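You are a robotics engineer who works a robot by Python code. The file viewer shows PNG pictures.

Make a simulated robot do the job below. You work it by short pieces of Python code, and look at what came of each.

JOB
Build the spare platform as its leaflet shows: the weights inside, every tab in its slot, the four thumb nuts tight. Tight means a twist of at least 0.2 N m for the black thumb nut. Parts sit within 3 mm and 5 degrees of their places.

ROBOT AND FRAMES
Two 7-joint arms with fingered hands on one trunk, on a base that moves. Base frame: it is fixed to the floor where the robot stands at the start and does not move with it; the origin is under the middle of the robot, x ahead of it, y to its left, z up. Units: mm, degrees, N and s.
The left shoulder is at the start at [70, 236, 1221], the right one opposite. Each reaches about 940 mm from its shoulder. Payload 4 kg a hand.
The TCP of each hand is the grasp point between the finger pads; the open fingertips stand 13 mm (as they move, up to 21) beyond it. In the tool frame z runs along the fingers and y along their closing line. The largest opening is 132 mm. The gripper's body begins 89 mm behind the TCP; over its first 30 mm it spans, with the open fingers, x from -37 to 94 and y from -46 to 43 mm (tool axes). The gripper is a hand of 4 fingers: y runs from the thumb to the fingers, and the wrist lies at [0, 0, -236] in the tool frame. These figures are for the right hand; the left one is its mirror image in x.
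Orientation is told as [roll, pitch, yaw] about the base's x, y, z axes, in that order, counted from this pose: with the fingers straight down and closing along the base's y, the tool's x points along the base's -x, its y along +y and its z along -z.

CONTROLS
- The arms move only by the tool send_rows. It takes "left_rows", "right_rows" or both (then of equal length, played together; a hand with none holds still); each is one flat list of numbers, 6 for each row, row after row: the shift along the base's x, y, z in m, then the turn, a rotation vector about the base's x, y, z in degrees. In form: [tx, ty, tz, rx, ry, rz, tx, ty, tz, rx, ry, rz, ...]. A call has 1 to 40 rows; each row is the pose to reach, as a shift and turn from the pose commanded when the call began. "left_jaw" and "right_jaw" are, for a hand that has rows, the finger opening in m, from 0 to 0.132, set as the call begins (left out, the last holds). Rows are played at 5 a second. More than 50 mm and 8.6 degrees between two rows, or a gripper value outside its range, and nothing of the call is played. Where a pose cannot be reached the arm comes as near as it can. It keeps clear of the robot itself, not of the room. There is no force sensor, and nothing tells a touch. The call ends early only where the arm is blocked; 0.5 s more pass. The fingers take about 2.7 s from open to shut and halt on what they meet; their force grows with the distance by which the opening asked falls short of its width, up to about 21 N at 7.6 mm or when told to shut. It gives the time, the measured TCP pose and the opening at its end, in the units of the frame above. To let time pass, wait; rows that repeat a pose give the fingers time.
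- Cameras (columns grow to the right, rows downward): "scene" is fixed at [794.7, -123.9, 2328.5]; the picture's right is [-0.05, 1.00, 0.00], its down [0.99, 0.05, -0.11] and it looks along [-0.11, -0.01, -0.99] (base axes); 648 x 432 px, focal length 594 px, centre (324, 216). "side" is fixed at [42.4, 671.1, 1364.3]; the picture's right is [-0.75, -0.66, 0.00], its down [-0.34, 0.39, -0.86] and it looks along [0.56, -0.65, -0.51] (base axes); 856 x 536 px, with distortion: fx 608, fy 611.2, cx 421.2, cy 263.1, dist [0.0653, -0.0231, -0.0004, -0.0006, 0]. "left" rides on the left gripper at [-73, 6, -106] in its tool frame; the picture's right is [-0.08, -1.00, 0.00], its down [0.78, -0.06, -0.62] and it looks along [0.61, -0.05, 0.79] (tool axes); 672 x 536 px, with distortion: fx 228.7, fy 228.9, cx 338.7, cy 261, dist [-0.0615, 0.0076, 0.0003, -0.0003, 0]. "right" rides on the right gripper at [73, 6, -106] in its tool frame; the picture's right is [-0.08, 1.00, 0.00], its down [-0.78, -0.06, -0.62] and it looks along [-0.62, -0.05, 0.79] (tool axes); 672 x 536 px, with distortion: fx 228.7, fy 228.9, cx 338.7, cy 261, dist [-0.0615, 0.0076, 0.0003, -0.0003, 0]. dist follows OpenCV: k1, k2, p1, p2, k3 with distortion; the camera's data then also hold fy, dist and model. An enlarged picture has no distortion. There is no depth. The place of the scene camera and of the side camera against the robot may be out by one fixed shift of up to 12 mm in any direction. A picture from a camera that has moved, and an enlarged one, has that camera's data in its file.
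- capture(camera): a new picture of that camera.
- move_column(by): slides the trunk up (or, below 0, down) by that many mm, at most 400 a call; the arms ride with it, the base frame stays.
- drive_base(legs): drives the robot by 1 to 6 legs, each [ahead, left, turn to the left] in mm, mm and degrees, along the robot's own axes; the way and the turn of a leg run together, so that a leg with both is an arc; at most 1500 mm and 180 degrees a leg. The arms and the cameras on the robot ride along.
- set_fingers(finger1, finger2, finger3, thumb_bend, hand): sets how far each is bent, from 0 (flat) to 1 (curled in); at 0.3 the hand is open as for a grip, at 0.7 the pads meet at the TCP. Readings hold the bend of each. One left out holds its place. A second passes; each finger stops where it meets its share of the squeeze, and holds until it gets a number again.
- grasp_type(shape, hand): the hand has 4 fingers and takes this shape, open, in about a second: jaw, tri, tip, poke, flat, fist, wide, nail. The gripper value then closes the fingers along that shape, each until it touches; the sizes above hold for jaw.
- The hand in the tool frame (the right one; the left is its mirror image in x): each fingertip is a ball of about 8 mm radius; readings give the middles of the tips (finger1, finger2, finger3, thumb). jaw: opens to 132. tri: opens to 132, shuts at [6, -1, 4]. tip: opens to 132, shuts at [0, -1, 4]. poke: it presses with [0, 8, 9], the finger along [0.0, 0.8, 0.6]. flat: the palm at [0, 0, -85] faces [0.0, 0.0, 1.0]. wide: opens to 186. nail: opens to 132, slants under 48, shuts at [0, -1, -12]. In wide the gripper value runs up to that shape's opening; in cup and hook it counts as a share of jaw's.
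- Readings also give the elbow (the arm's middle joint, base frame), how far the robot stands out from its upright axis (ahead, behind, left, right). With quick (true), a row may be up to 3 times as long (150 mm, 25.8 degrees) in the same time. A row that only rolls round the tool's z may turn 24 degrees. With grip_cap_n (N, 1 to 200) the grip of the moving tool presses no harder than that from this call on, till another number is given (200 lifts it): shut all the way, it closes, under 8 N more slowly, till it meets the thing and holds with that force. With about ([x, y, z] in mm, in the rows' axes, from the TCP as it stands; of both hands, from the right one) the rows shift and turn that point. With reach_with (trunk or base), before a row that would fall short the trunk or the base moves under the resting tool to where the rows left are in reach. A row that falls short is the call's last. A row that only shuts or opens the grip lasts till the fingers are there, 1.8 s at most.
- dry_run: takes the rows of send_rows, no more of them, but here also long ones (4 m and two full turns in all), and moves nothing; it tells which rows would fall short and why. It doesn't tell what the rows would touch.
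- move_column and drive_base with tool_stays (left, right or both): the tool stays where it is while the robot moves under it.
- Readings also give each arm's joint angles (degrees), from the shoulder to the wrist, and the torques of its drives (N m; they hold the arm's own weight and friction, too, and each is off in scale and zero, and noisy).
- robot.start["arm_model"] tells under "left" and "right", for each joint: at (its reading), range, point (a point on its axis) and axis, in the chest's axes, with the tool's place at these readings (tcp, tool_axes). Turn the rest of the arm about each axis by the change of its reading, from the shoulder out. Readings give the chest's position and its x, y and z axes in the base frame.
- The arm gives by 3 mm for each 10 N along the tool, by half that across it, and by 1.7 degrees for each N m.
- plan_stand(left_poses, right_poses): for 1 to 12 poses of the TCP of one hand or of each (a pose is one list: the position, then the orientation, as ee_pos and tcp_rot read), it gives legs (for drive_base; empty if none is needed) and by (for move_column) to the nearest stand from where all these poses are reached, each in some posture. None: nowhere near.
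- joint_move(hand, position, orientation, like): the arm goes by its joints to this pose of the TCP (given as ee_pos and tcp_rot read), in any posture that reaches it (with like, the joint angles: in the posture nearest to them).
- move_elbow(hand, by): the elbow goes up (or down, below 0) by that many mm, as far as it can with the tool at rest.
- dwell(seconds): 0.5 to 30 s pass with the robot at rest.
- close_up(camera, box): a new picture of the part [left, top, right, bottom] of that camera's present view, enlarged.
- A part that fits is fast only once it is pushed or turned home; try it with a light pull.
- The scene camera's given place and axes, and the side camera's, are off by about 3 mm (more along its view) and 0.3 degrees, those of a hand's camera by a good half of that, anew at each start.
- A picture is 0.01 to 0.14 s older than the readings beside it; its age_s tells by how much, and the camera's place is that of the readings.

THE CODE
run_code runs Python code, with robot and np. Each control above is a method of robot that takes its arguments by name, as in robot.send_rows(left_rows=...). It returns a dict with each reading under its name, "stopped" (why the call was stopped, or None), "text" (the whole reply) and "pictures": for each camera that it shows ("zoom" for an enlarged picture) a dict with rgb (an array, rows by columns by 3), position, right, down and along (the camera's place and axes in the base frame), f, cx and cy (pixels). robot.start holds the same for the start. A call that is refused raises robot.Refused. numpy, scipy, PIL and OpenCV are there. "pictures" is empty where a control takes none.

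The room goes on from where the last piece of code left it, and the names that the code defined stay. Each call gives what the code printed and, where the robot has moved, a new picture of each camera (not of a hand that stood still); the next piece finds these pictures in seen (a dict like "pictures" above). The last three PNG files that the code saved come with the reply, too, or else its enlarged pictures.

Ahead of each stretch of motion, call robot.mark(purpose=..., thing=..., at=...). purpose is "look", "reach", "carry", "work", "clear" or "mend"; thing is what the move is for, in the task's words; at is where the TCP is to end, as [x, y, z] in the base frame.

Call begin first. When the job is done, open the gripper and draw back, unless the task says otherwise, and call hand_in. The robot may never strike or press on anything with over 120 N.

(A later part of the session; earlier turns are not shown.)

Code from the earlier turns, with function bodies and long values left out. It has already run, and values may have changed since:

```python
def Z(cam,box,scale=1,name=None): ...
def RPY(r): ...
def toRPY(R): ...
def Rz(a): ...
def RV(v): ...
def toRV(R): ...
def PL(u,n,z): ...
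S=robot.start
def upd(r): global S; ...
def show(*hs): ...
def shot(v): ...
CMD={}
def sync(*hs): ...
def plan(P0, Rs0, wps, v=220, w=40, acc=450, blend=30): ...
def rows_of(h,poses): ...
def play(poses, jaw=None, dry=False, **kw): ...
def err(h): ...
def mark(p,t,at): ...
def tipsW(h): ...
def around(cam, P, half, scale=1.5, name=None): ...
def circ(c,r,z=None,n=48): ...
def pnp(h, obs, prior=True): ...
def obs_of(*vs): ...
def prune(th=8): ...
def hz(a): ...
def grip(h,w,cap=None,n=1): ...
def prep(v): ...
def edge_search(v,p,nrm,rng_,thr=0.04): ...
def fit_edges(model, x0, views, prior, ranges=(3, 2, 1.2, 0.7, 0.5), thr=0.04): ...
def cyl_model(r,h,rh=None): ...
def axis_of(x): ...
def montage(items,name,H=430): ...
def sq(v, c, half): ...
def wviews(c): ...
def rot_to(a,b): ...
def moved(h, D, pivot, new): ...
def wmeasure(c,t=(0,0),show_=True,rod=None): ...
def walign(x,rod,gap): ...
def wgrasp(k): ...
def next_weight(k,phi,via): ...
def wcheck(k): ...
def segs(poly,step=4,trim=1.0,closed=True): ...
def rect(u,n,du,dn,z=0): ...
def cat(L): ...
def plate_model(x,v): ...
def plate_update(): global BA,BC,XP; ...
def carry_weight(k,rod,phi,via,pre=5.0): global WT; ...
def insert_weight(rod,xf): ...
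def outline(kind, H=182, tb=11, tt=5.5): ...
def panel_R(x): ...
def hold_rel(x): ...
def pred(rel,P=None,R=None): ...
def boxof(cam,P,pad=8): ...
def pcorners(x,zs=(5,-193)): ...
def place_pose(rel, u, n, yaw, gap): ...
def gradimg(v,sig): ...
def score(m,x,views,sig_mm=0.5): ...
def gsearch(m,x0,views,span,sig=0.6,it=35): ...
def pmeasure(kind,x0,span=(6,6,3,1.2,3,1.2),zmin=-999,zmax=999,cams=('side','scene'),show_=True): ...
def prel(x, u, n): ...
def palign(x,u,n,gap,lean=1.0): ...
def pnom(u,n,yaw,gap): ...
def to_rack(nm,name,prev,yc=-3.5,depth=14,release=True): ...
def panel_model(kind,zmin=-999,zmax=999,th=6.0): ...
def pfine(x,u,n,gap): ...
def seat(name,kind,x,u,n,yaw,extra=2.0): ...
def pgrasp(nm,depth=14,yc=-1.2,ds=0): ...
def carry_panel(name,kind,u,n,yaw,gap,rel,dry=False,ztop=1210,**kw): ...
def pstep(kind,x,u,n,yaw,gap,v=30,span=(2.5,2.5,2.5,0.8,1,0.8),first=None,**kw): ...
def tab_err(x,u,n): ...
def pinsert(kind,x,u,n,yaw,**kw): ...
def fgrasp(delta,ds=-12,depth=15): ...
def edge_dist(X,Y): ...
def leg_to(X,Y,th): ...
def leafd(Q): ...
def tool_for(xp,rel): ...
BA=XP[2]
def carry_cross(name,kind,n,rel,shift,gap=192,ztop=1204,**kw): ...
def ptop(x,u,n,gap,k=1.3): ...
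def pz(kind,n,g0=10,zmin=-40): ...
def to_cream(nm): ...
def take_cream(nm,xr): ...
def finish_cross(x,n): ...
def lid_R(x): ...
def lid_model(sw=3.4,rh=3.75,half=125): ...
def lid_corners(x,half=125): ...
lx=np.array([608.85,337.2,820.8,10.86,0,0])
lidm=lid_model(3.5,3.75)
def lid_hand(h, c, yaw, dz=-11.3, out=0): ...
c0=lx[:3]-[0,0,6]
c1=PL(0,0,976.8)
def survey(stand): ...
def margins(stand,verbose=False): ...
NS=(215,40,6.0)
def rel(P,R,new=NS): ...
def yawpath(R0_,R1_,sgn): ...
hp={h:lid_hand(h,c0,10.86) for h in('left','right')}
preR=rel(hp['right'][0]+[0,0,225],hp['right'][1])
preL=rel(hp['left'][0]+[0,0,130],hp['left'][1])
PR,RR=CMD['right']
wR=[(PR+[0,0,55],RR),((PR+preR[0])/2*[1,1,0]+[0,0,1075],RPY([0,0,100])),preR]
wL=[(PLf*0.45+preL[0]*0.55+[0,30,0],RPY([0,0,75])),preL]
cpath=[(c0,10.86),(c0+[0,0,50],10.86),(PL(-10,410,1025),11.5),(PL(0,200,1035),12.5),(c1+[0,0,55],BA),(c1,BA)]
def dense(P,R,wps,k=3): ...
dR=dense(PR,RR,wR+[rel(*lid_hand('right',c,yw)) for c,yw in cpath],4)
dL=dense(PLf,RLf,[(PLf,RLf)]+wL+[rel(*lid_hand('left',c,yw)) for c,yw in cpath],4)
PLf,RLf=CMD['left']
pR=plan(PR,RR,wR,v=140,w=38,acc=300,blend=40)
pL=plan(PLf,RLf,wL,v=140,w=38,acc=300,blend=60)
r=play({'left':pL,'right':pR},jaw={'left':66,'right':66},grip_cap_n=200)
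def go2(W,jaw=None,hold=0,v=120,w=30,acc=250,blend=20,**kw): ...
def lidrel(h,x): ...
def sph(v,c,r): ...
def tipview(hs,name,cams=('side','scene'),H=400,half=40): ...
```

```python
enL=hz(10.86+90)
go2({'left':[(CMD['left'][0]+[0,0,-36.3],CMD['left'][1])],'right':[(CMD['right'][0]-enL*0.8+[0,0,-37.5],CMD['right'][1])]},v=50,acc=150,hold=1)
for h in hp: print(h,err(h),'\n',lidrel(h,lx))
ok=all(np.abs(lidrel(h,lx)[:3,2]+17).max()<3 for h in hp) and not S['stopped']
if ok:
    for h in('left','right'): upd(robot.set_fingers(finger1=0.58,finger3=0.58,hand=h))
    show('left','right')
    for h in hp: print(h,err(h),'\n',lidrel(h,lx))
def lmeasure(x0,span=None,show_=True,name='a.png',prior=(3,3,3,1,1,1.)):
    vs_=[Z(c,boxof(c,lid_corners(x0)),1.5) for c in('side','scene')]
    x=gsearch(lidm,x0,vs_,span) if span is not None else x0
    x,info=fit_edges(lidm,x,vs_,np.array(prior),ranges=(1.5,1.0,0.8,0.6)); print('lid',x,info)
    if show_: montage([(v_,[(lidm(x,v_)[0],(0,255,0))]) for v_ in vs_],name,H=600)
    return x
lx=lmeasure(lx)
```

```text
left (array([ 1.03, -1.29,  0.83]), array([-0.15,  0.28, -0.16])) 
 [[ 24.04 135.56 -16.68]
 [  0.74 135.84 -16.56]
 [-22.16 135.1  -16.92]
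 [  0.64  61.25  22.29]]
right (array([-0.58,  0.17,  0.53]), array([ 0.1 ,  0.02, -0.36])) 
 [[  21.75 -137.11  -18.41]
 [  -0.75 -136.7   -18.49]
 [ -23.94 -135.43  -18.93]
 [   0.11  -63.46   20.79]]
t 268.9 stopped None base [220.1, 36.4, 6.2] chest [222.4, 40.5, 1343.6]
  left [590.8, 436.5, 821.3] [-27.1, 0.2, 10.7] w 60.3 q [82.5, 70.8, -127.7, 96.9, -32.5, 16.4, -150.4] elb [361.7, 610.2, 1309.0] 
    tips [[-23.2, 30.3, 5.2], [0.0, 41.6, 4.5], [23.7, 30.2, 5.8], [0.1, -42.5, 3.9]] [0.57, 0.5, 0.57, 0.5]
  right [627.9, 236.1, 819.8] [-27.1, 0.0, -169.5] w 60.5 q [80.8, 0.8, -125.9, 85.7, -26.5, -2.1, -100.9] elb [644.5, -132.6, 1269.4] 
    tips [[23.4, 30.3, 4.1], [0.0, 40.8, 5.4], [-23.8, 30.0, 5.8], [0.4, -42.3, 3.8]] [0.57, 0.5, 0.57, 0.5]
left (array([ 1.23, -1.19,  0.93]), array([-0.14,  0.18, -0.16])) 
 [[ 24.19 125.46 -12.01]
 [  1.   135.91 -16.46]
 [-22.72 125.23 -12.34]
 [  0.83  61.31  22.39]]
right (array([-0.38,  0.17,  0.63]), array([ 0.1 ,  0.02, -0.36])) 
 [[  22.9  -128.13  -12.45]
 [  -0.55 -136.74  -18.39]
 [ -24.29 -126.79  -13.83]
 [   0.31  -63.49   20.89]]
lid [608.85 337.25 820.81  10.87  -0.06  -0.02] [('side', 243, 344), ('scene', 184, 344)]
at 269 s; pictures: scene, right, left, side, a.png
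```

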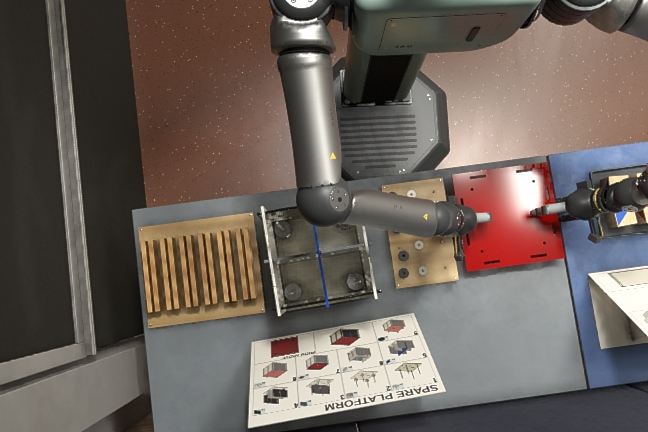

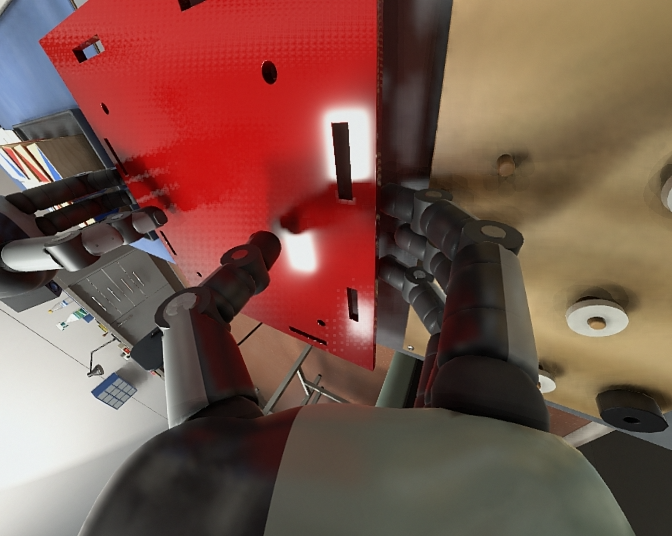

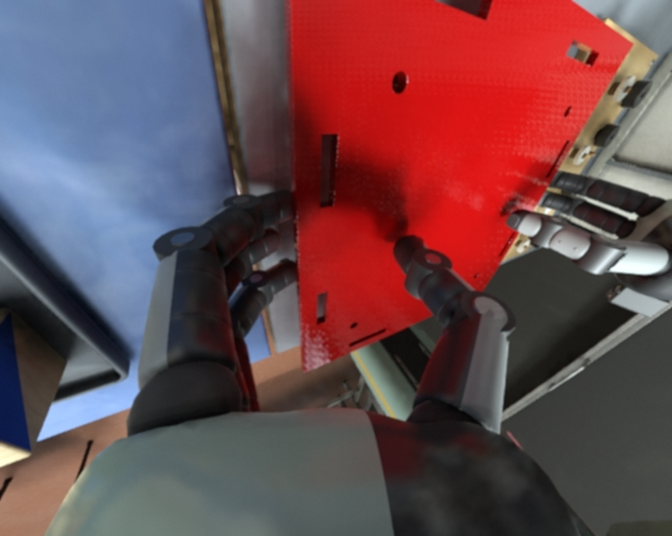

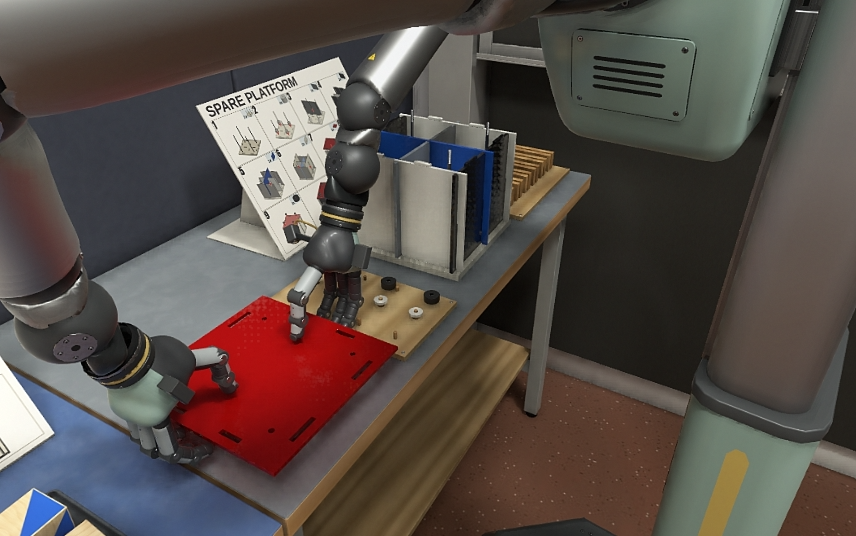

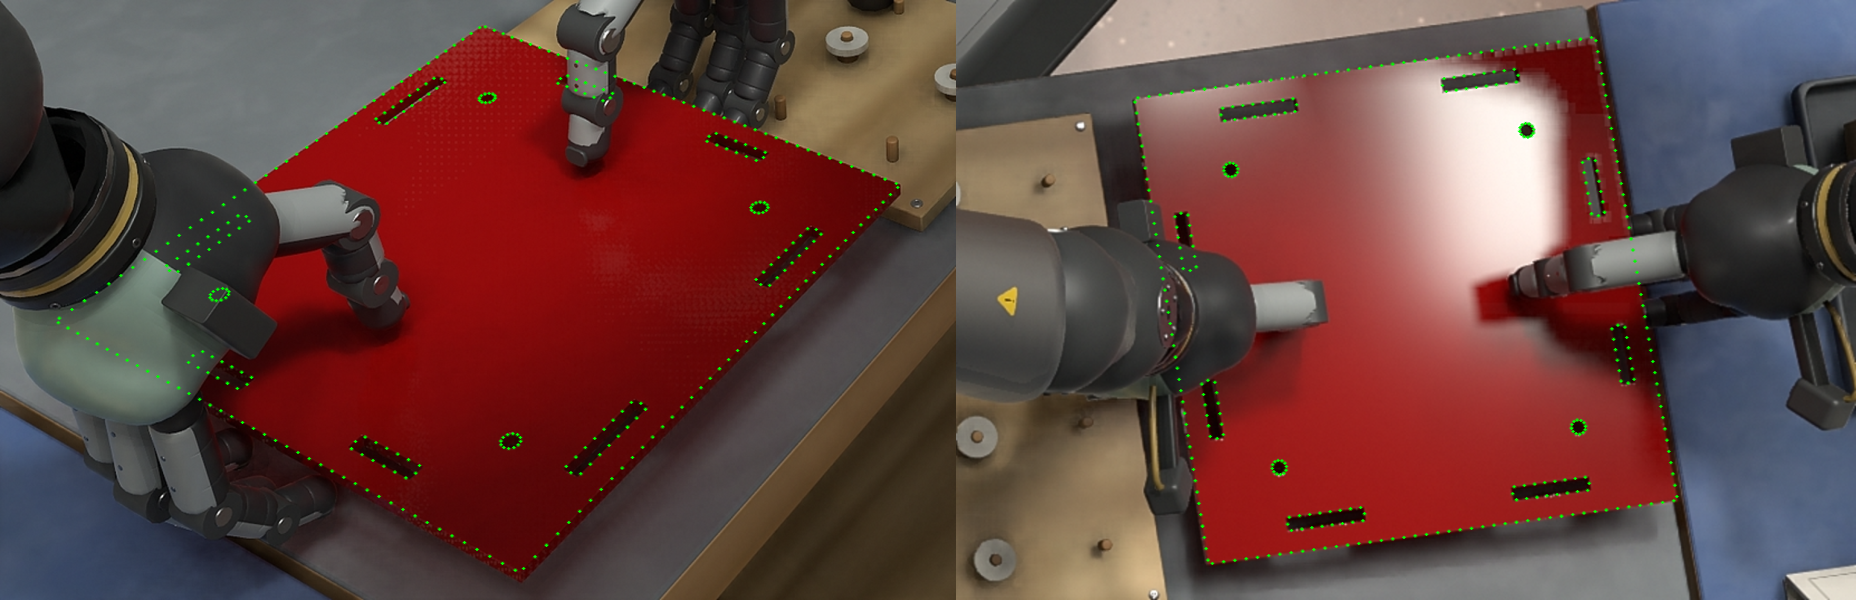

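```python
mark('carry','red lid',lid_hand('left',c1,BA)[0])
W={}
for h,d,dz in(('left',-2.0,0),('right',2.6,1.0)):
    P,R=CMD[h]; W[h]=[(P+enL*d+[0,0,dz+0.5],R,12),(P+enL*d+[0,0,dz+8],R,15),(P+enL*d+[0,0,dz+35],R,40)]
go2(W,acc=120,blend=1,hold=1); show('left','right')
lx2=lmeasure(lx+[0,0,33,0,0,0],span=(3,3,4,1,2,2))
for h in hp: print(h,err(h),'\n',lidrel(h,lx2))
```

```text
t 271.1 stopped None base [220.1, 36.4, 6.2] chest [222.8, 40.8, 1343.5]
  left [590.5, 434.4, 855.8] [-27.1, 0.2, 10.7] w 60.0 q [87.0, 74.6, -126.0, 101.4, -38.5, 15.8, -150.1] elb [342.7, 618.8, 1322.8] 
    tips [[-23.2, 29.0, 5.1], [0.0, 41.6, 4.5], [23.6, 29.0, 4.8], [0.1, -42.5, 3.9]] [0.57, 0.5, 0.57, 0.5]
  right [627.3, 237.9, 855.9] [-27.1, 0.0, -169.5] w 60.2 q [84.7, 2.2, -123.5, 90.5, -29.2, -2.3, -98.2] elb [651.7, -139.6, 1294.9] 
    tips [[23.0, 28.6, 5.4], [0.0, 40.8, 5.4], [-22.8, 28.7, 5.0], [-0.6, -43.0, 2.8]] [0.57, 0.5, 0.57, 0.5]
lid [609.19 337.46 852.41  10.77  -0.28  -0.04] [('side', 230, 344), ('scene', 192, 344)]
left (array([ 0.55, -1.33,  0.43]), array([-0.14,  0.18, -0.16])) 
 [[ 22.92 122.26  -7.86]
 [ -0.28 133.81 -12.91]
 [-23.87 122.46  -7.39]
 [ -0.32  59.02  25.57]]
right (array([-0.49, -0.58,  0.73]), array([ 0.1 ,  0.02, -0.36])) 
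 [[  22.06 -124.23   -8.97]
 [  -1.   -134.95  -14.56]
 [ -23.74 -124.28   -8.62]
 [  -1.21  -61.73   26.29]]
at 271 s; pictures: scene, right, left, side, a.png
```

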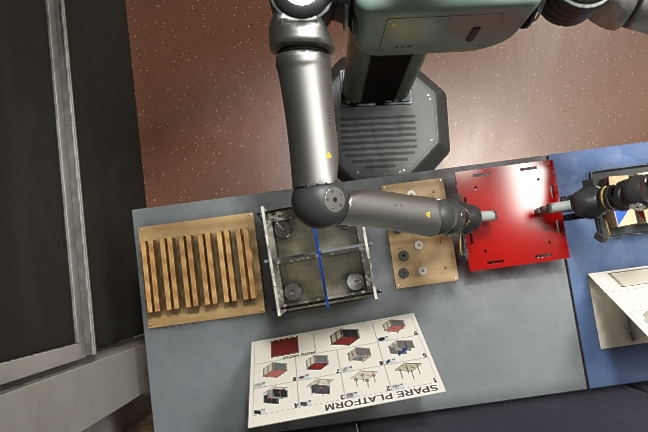

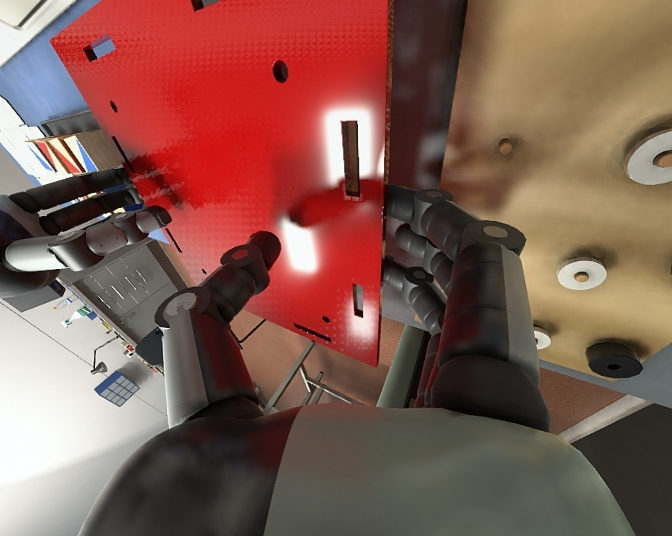

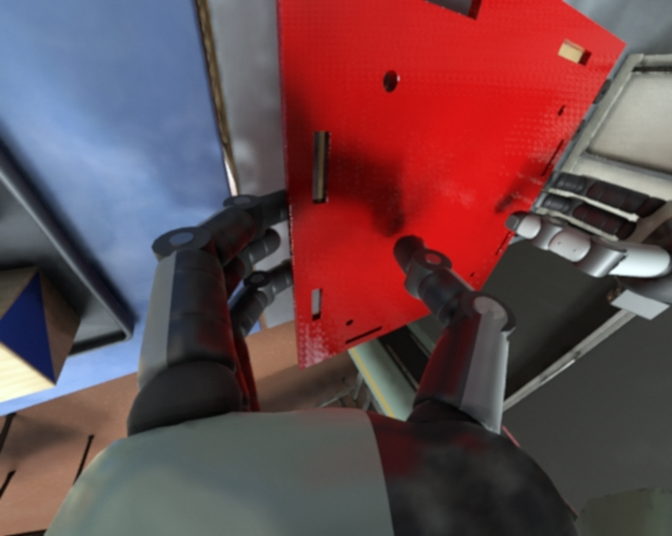

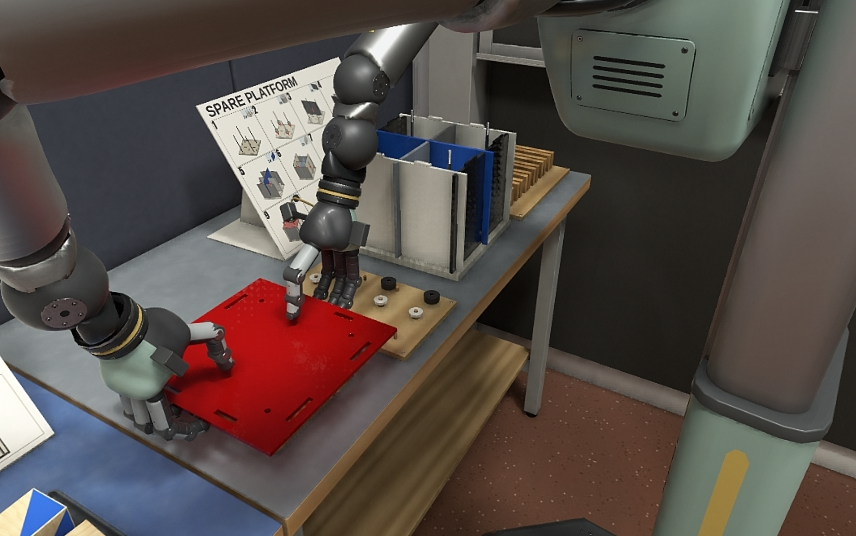

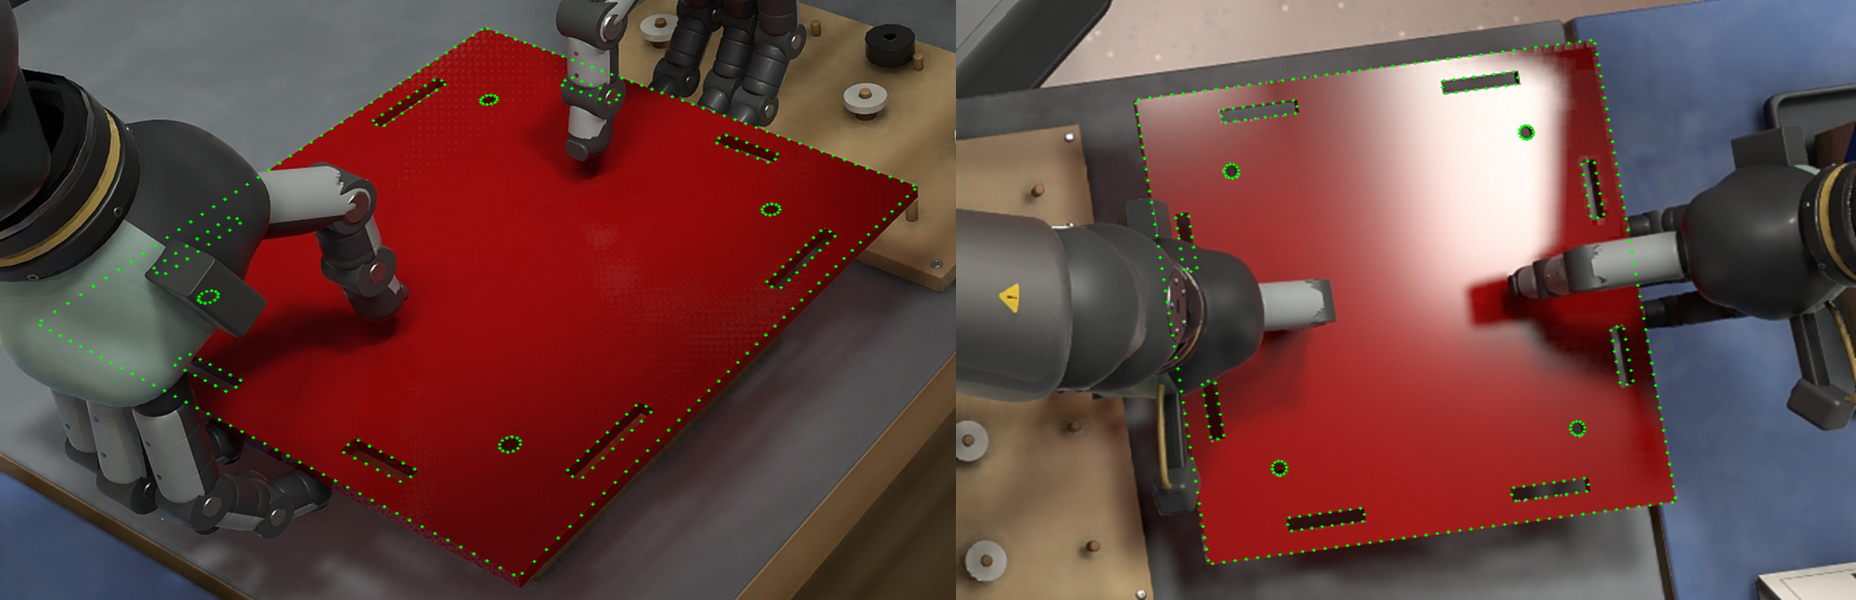

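```python
def carry2(c_now,wps,dry=False,hold=1,**kw):
    # both hands move as one body; wps: (new place of point c_now, total turn from now[, v])
    path=plan(np.array(c_now,float),np.eye(3),wps,**kw)
    ps={h:[(P+D@(CMD[h][0]-c_now),D@CMD[h][1]) for P,D in path] for h in('left','right')}
    print('rows',len(path)+hold)
    return play({h:p+[p[-1]]*hold for h,p in ps.items()},dry=dry)
cn=lx2[:3].copy(); D1=Rz(BA)@lid_R(lx2).T
wp=[(PL(-12,425,1010),RV(0.3*toRV(D1))),(PL(0,300,1042),RV(0.6*toRV(D1))),(PL(0,60,1042),D1),(PL(0,0,1021),D1,60)]
carry2(cn,wp,dry=True,v=100,acc=130,blend=60)
r=carry2(cn,wp,v=100,acc=130,blend=60); show('left','right')
lx3=lmeasure(np.r_[PL(0,0,1021),BA,0,0],span=(5,5,5,1,2,2))
for h in hp: print(h,err(h),'\n',lidrel(h,lx3))
```

```text
rows 37
every row is in reach
left fingertips at the last pose, as now bent (base frame): [[731.0, -13.0, 1008.0], [706.0, -8.0, 1002.0], [686.0, -23.0, 1007.0], [722.0, -79.0, 1040.0]]
right fingertips at the last pose, as now bent (base frame): [[786.0, -254.0, 1006.0], [765.0, -269.0, 1001.0], [741.0, -264.0, 1006.0], [749.0, -197.0, 1040.0]]
rows 37
t 279.4 stopped None base [220.1, 36.4, 6.2] chest [224.0, 35.5, 1342.1]
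  left [711.5, -40.6, 1025.5] [-26.8, -0.2, 13.2] w 60.4 q [96.3, 13.0, -104.0, 101.3, -49.7, 0.6, -84.0] elb [599.3, 360.9, 1371.5] 
    tips [[-23.2, 29.0, 5.1], [0.0, 41.6, 4.5], [23.0, 28.4, 5.0], [0.1, -42.5, 3.9]] [0.57, 0.5, 0.58, 0.5]
  right [757.7, -235.8, 1024.7] [-27.6, -0.1, -167.1] w 60.6 q [112.1, 63.1, -126.5, 95.7, -59.6, 32.7, -151.5] elb [517.3, -467.9, 1393.1] 
    tips [[23.0, 28.6, 5.4], [0.0, 40.8, 5.4], [-22.8, 28.7, 5.0], [-0.6, -43.0, 2.8]] [0.57, 0.5, 0.58, 0.5]
lid [ 735.14 -138.6  1021.4    13.33    0.22    0.69] [('side', 221, 344), ('scene', 173, 344)]
left (array([-1.02, -0.9 ,  1.05]), array([-0.02, -0.25,  0.23])) 
 [[ 23.08 124.29  -7.64]
 [ -0.01 135.84 -13.19]
 [-23.12 123.9   -8.  ]
 [ -0.89  61.19  25.54]]
right (array([ 0.12, -0.38,  1.43]), array([ 0.3 ,  0.13, -0.07])) 
 [[  22.51 -122.86   -8.04]
 [  -0.52 -133.52  -13.89]
 [ -23.3  -122.78   -8.21]
 [  -0.99  -60.3    26.96]]
at 279 s; pictures: scene, right, left, side, a.png
```

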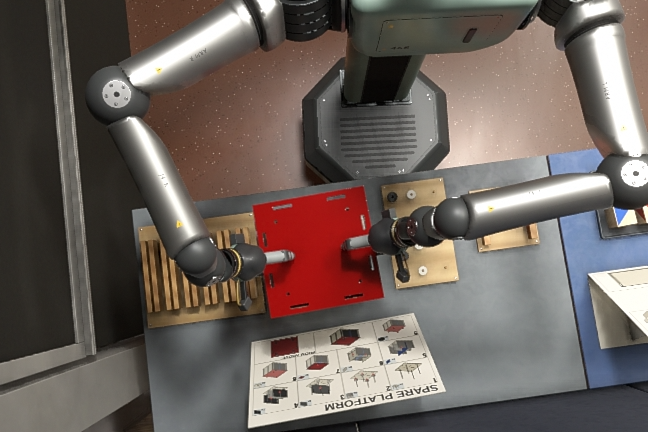

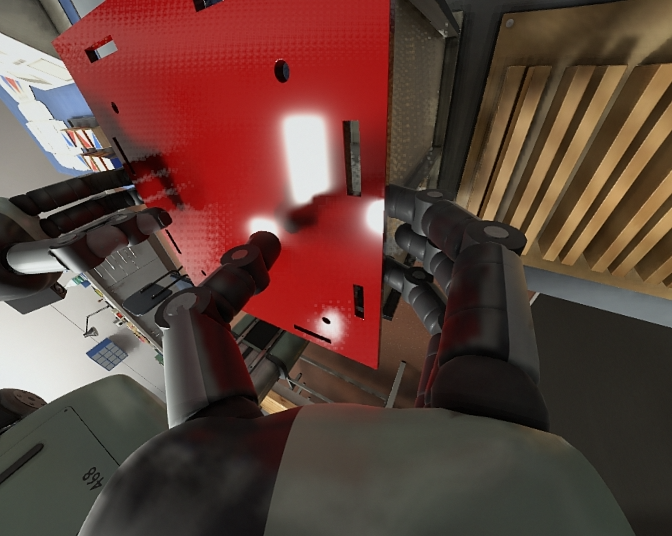

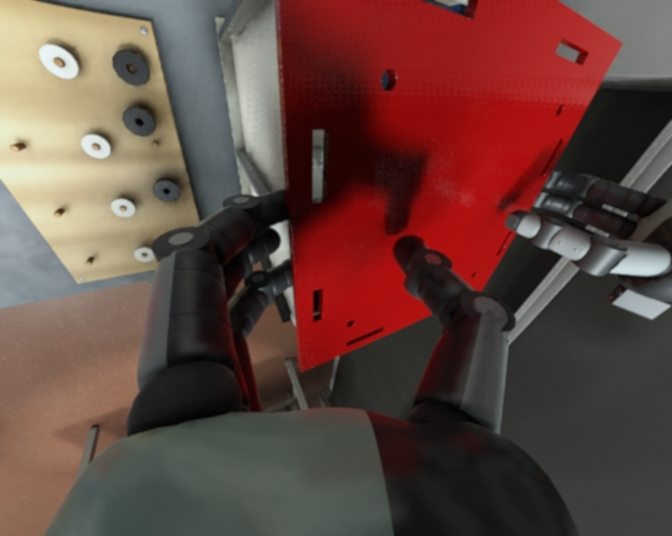

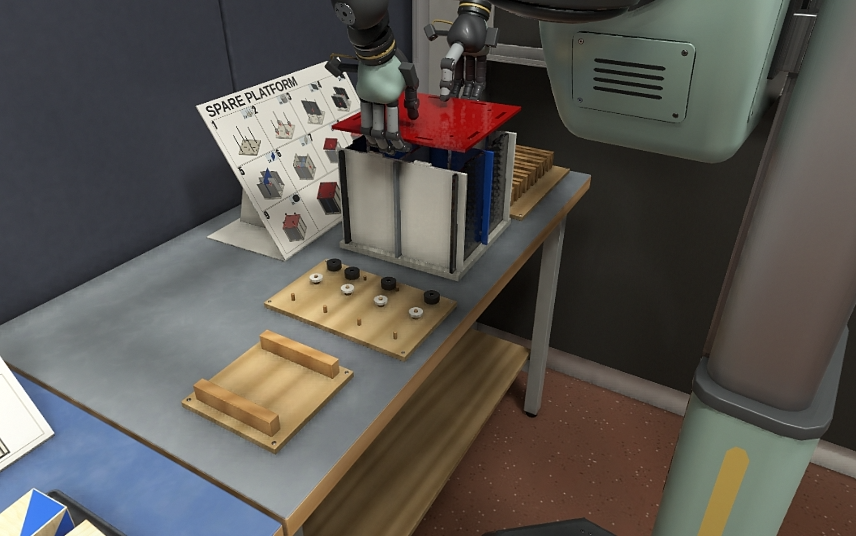

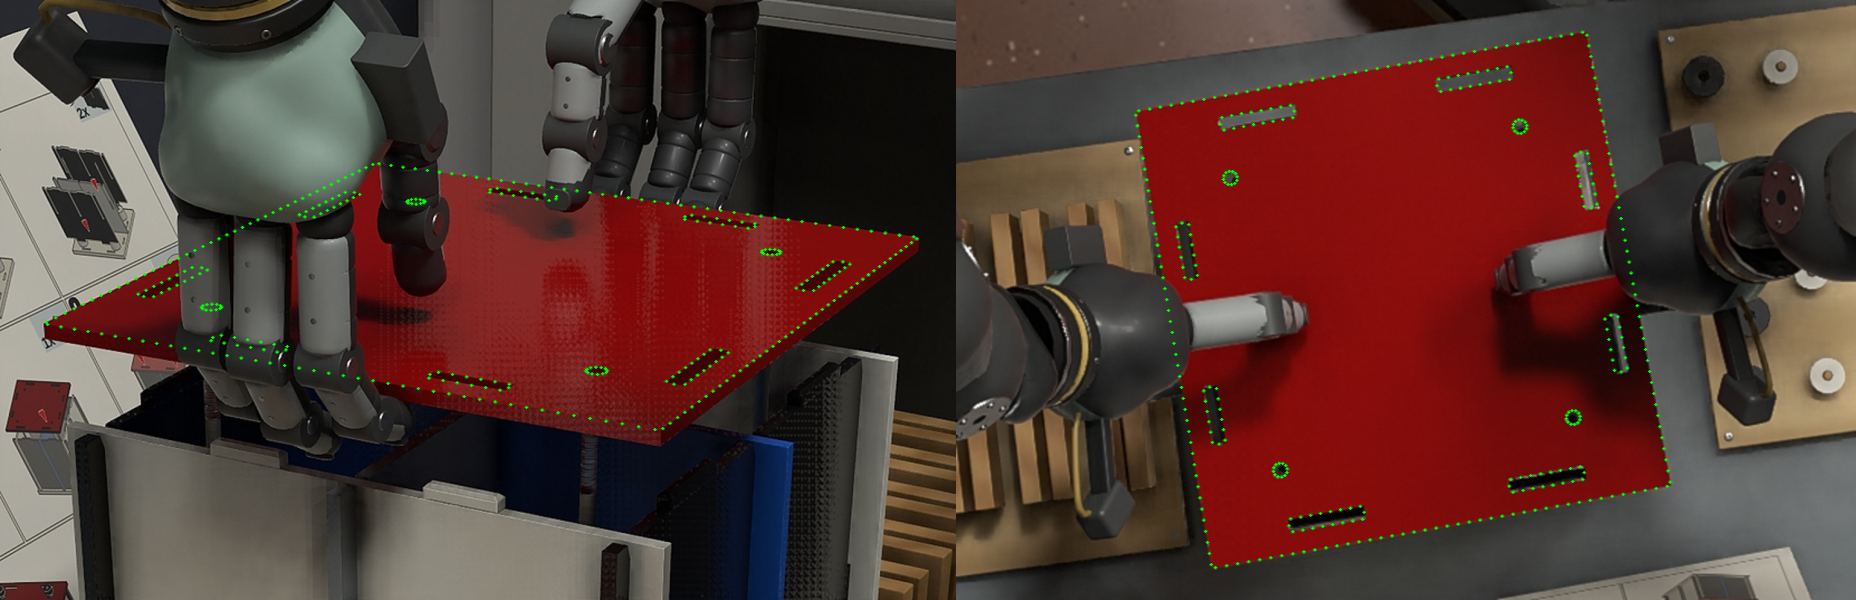

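```python
def lid_to(x,ztop,v=20,widen=(0,0),hold=1,pre=None,level=1):
    Rn=lid_R(x); D=Rz(BA)@Rn.T
    if level!=1:
        rv=toRV(D); D=RV(rv*[level,level,1])
    W={}; tgt=PL(0,0,ztop)
    for (h,s),wd in zip((('left',1),('right',-1)),widen):
        P,R=CMD[h]; Q=tgt+D@(P-x[:3])+s*wd*hz(BA+90)
        W[h]=([(Q+[0,0,pre],D@R,v)] if pre else [])+[(Q,D@R,v)]
    return go2(W,acc=100,blend=1,hold=hold,w=3)
def holes(x):
    H=x[:3]+np.array([[80*a,80*b,-6] for a in(-1,1) for b in(-1,1)])@lid_R(x).T
    Rr=np.array([PL(80*a,80*b,1000.4) for a in(-1,1) for b in(-1,1)])
    print('holes - rod tips (u,n,z) NR NL FR FL\n',(H-Rr)@Rz(BA))
lid_to(lx3,1009,widen=(0,1.2))
lx4=lmeasure(np.r_[PL(0,0,1009),BA,0,0],span=(3,3,3,0.7,1,1)); holes(lx4)
for h in hp: print(h,err(h),'\n',lidrel(h,lx4))
```

```text
lid [ 735.64 -137.46 1009.03   12.78    0.15    0.22] [('side', 211, 344), ('scene', 155, 344)]
holes - rod tips (u,n,z) NR NL FR FL
 [[ 0.05 -0.18  2.74]
 [ 0.34 -0.18  3.15]
 [ 0.05 -0.47  2.12]
 [ 0.34 -0.47  2.53]]
left (array([ 0.32, -2.  ,  1.73]), array([0.02, 0.06, 0.19])) 
 [[ 23.7  123.27  -7.28]
 [  0.59 134.8  -12.81]
 [-22.5  122.85  -7.58]
 [ -0.16  60.17  25.96]]
right (array([ 0.23, -1.06,  0.46]), array([ 0.02,  0.06, -0.11])) 
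 [[  22.53 -124.51   -8.52]
 [  -0.46 -135.23  -14.38]
 [ -23.27 -124.48   -8.87]
 [  -1.16  -61.71   25.91]]
at 281 s; pictures: scene, right, left, side, a.png
```

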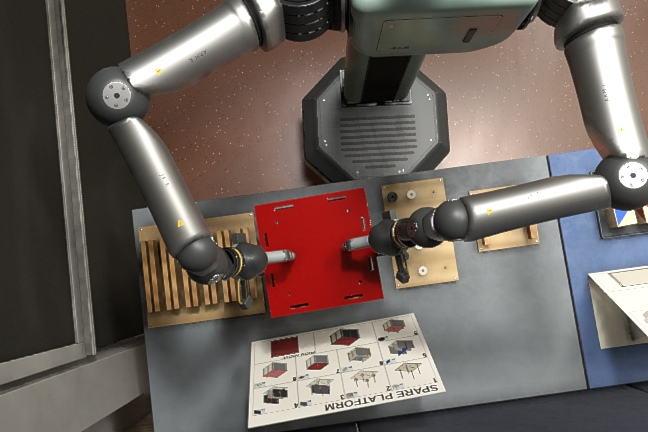

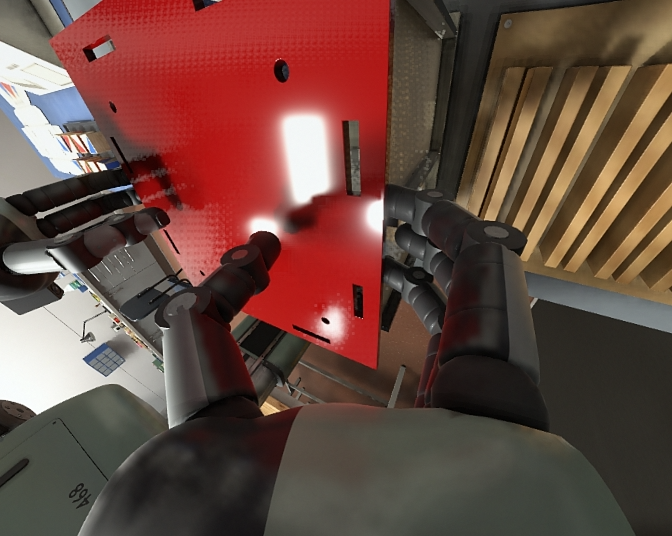

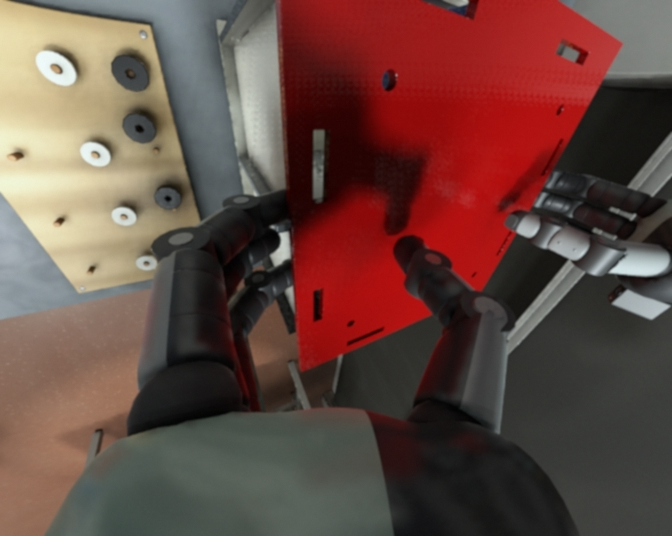

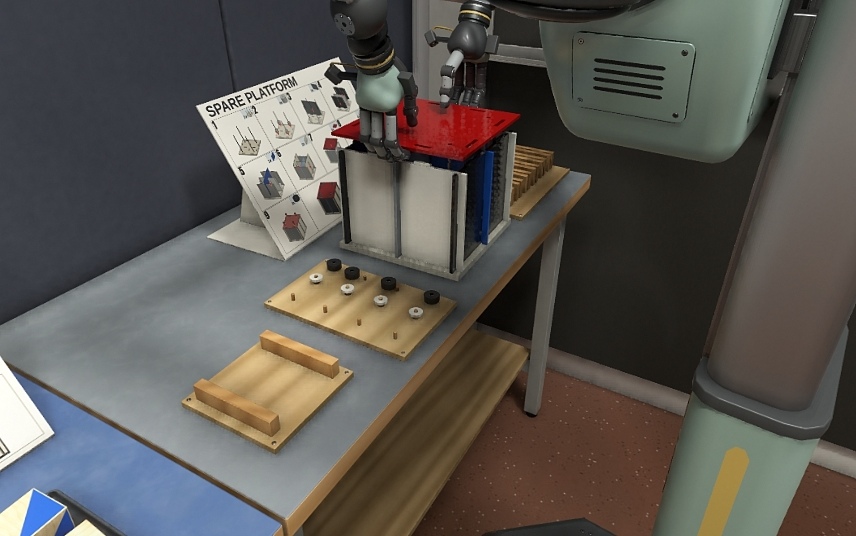

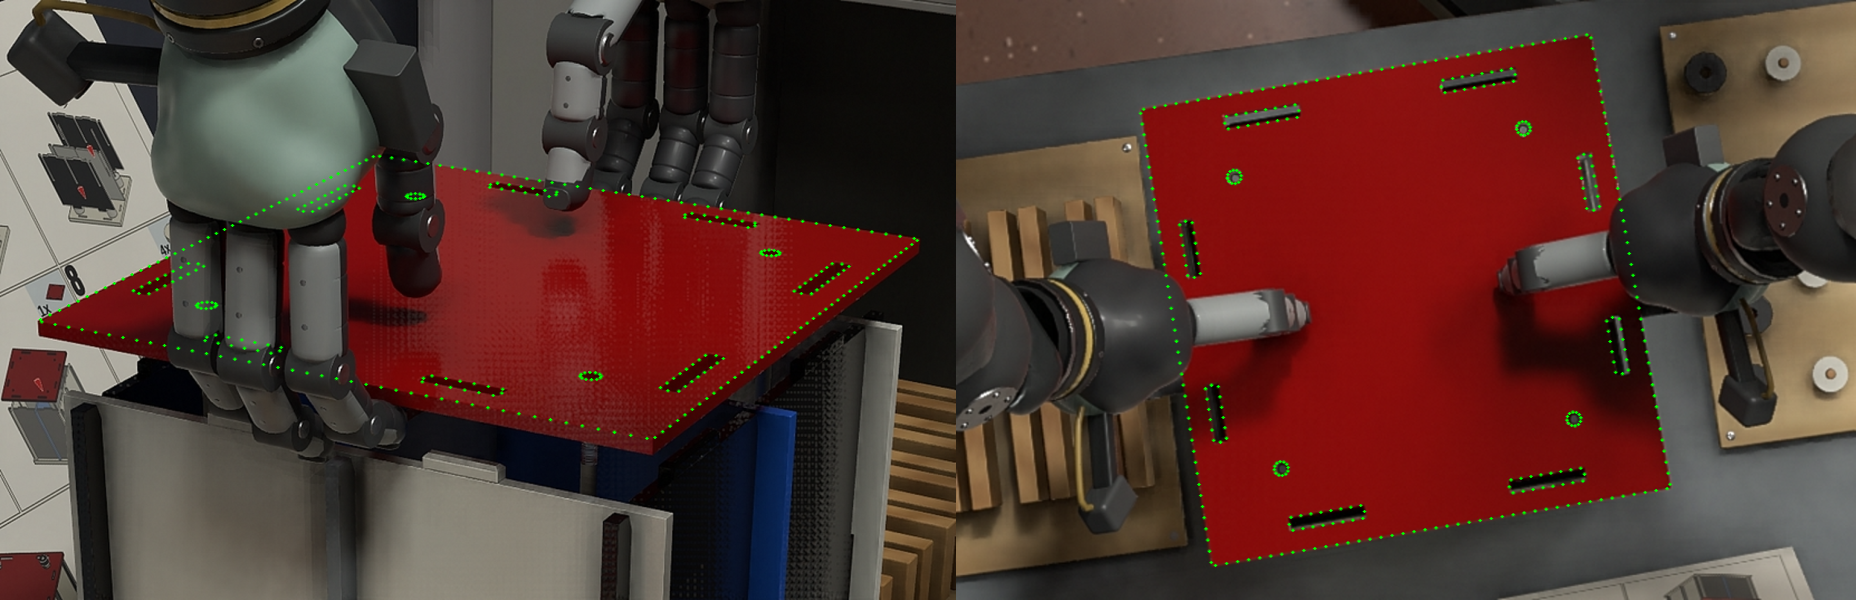

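```python
lid_to(lx4,997,v=12,level=0.6)
lx5=lmeasure(np.r_[PL(0,0,997),BA,0,0],span=(2,2,6,0.5,2,2)); holes(lx5)
for h in hp: print(h,err(h),'\n',lidrel(h,lx5))
```

```text
lid [ 735.69 -137.72  996.75   12.73   -0.07    0.21] [('side', 223, 344), ('scene', 157, 344)]
holes - rod tips (u,n,z) NR NL FR FL
 [[ -0.01  -0.4   -9.26]
 [  0.39  -0.4   -9.46]
 [ -0.01  -0.81  -9.85]
 [  0.39  -0.81 -10.05]]
left (array([-0.2 , -0.94,  0.82]), array([0.08, 0.21, 0.08])) 
 [[ 22.93 125.09  -7.63]
 [ -0.19 136.62 -13.11]
 [-23.27 124.63  -7.92]
 [ -0.88  61.84  25.38]]
right (array([ 0.45, -1.18,  0.95]), array([ 0.08,  0.21, -0.22])) 
 [[  22.77 -124.01   -8.11]
 [  -0.22 -134.73  -14.01]
 [ -23.04 -124.01   -8.45]
 [  -0.96  -61.36   26.56]]
at 283 s; pictures: scene, right, left, side, a.png
```

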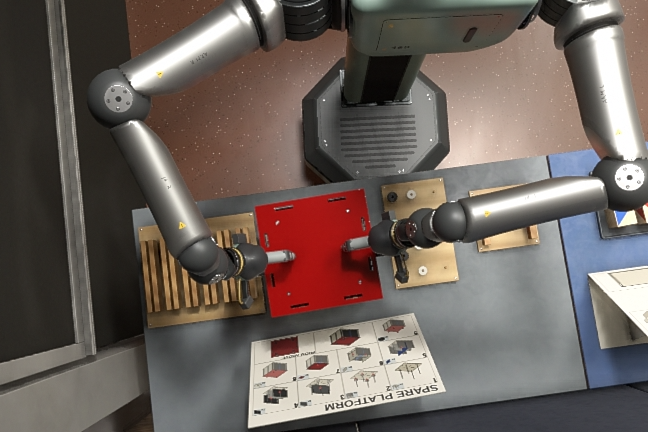

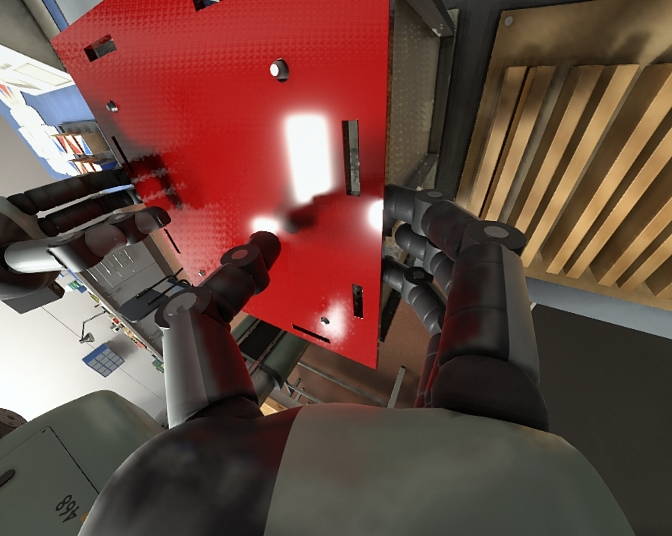

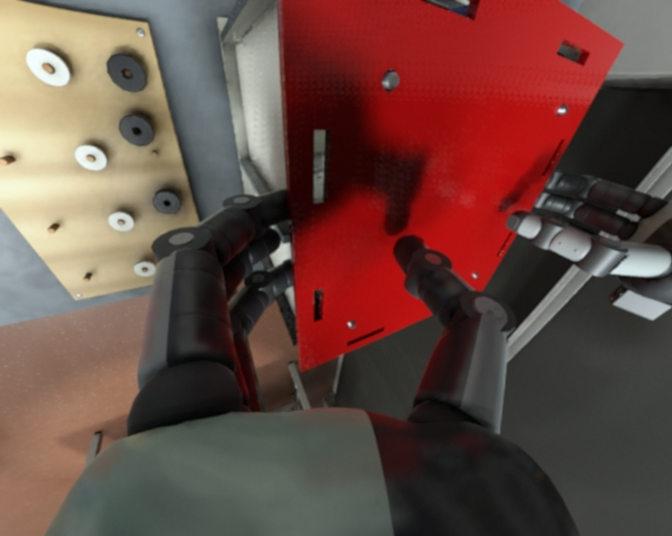

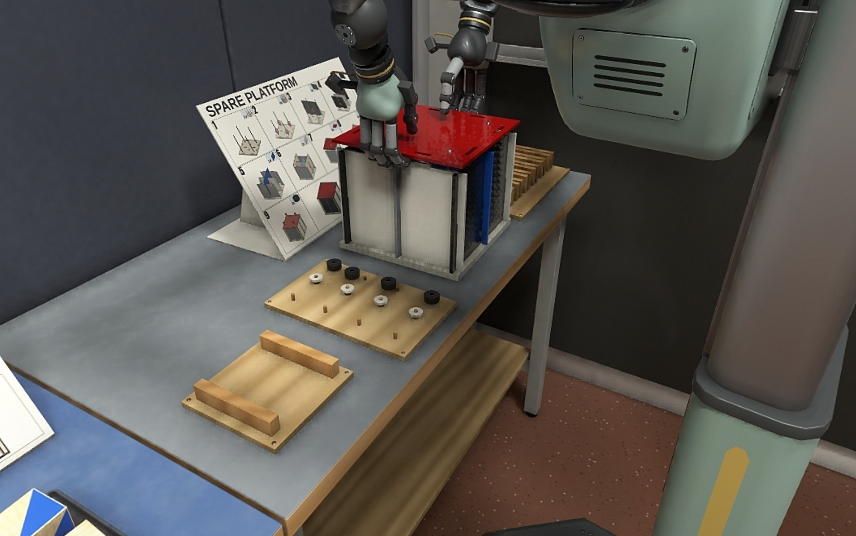

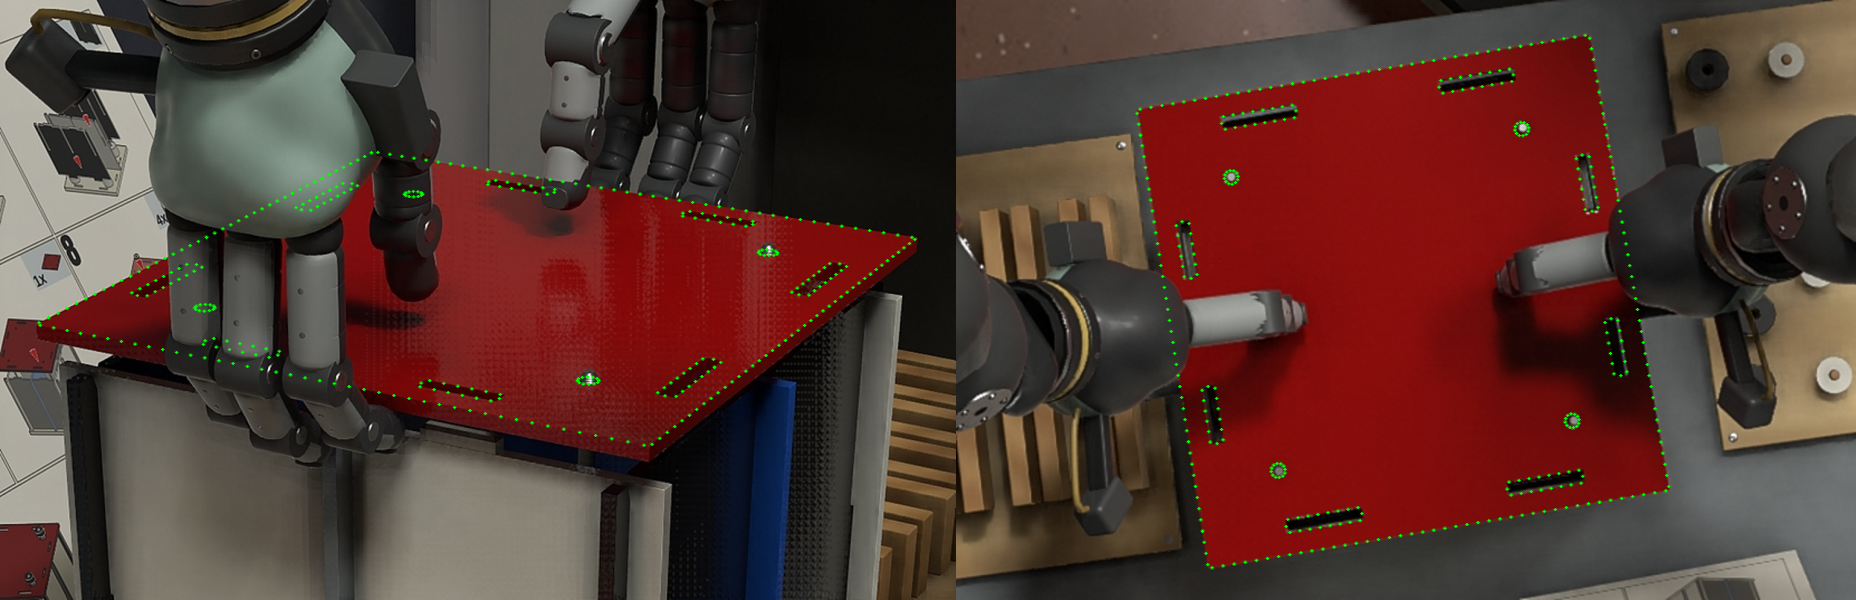

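```python
lid_to(lx5,980,v=14,level=0.5)
lx6=lmeasure(np.r_[PL(0,0,984),BA,0,0],span=(1.5,1.5,5,0.5,2,2)); holes(lx6)
for h in hp: print(h,err(h),'\n',lidrel(h,lx6))
```

```text
lid [ 735.53 -136.57  983.26   12.91   -0.02   -0.  ] [('side', 216, 344), ('scene', 149, 344)]
holes - rod tips (u,n,z) NR NL FR FL
 [[  0.35   0.51 -23.12]
 [  0.27   0.51 -23.17]
 [  0.35   0.6  -23.12]
 [  0.27   0.6  -23.16]]
left (array([ 0.4 , -1.92,  0.8 ]), array([ 0.15, -0.28, -0.16])) 
 [[ 23.07 122.78 -10.98]
 [  0.25 134.95 -16.45]
 [-23.   124.33 -12.49]
 [ -1.06  60.22  22.1 ]]
right (array([ 0.15, -1.07,  1.66]), array([0.18, 0.03, 0.24])) 
 [[  21.83 -125.54  -10.63]
 [  -0.56 -135.09  -16.55]
 [ -23.47 -124.54  -11.01]
 [  -1.91  -61.76   24.08]]
at 285 s; pictures: scene, right, left, side, a.png
```

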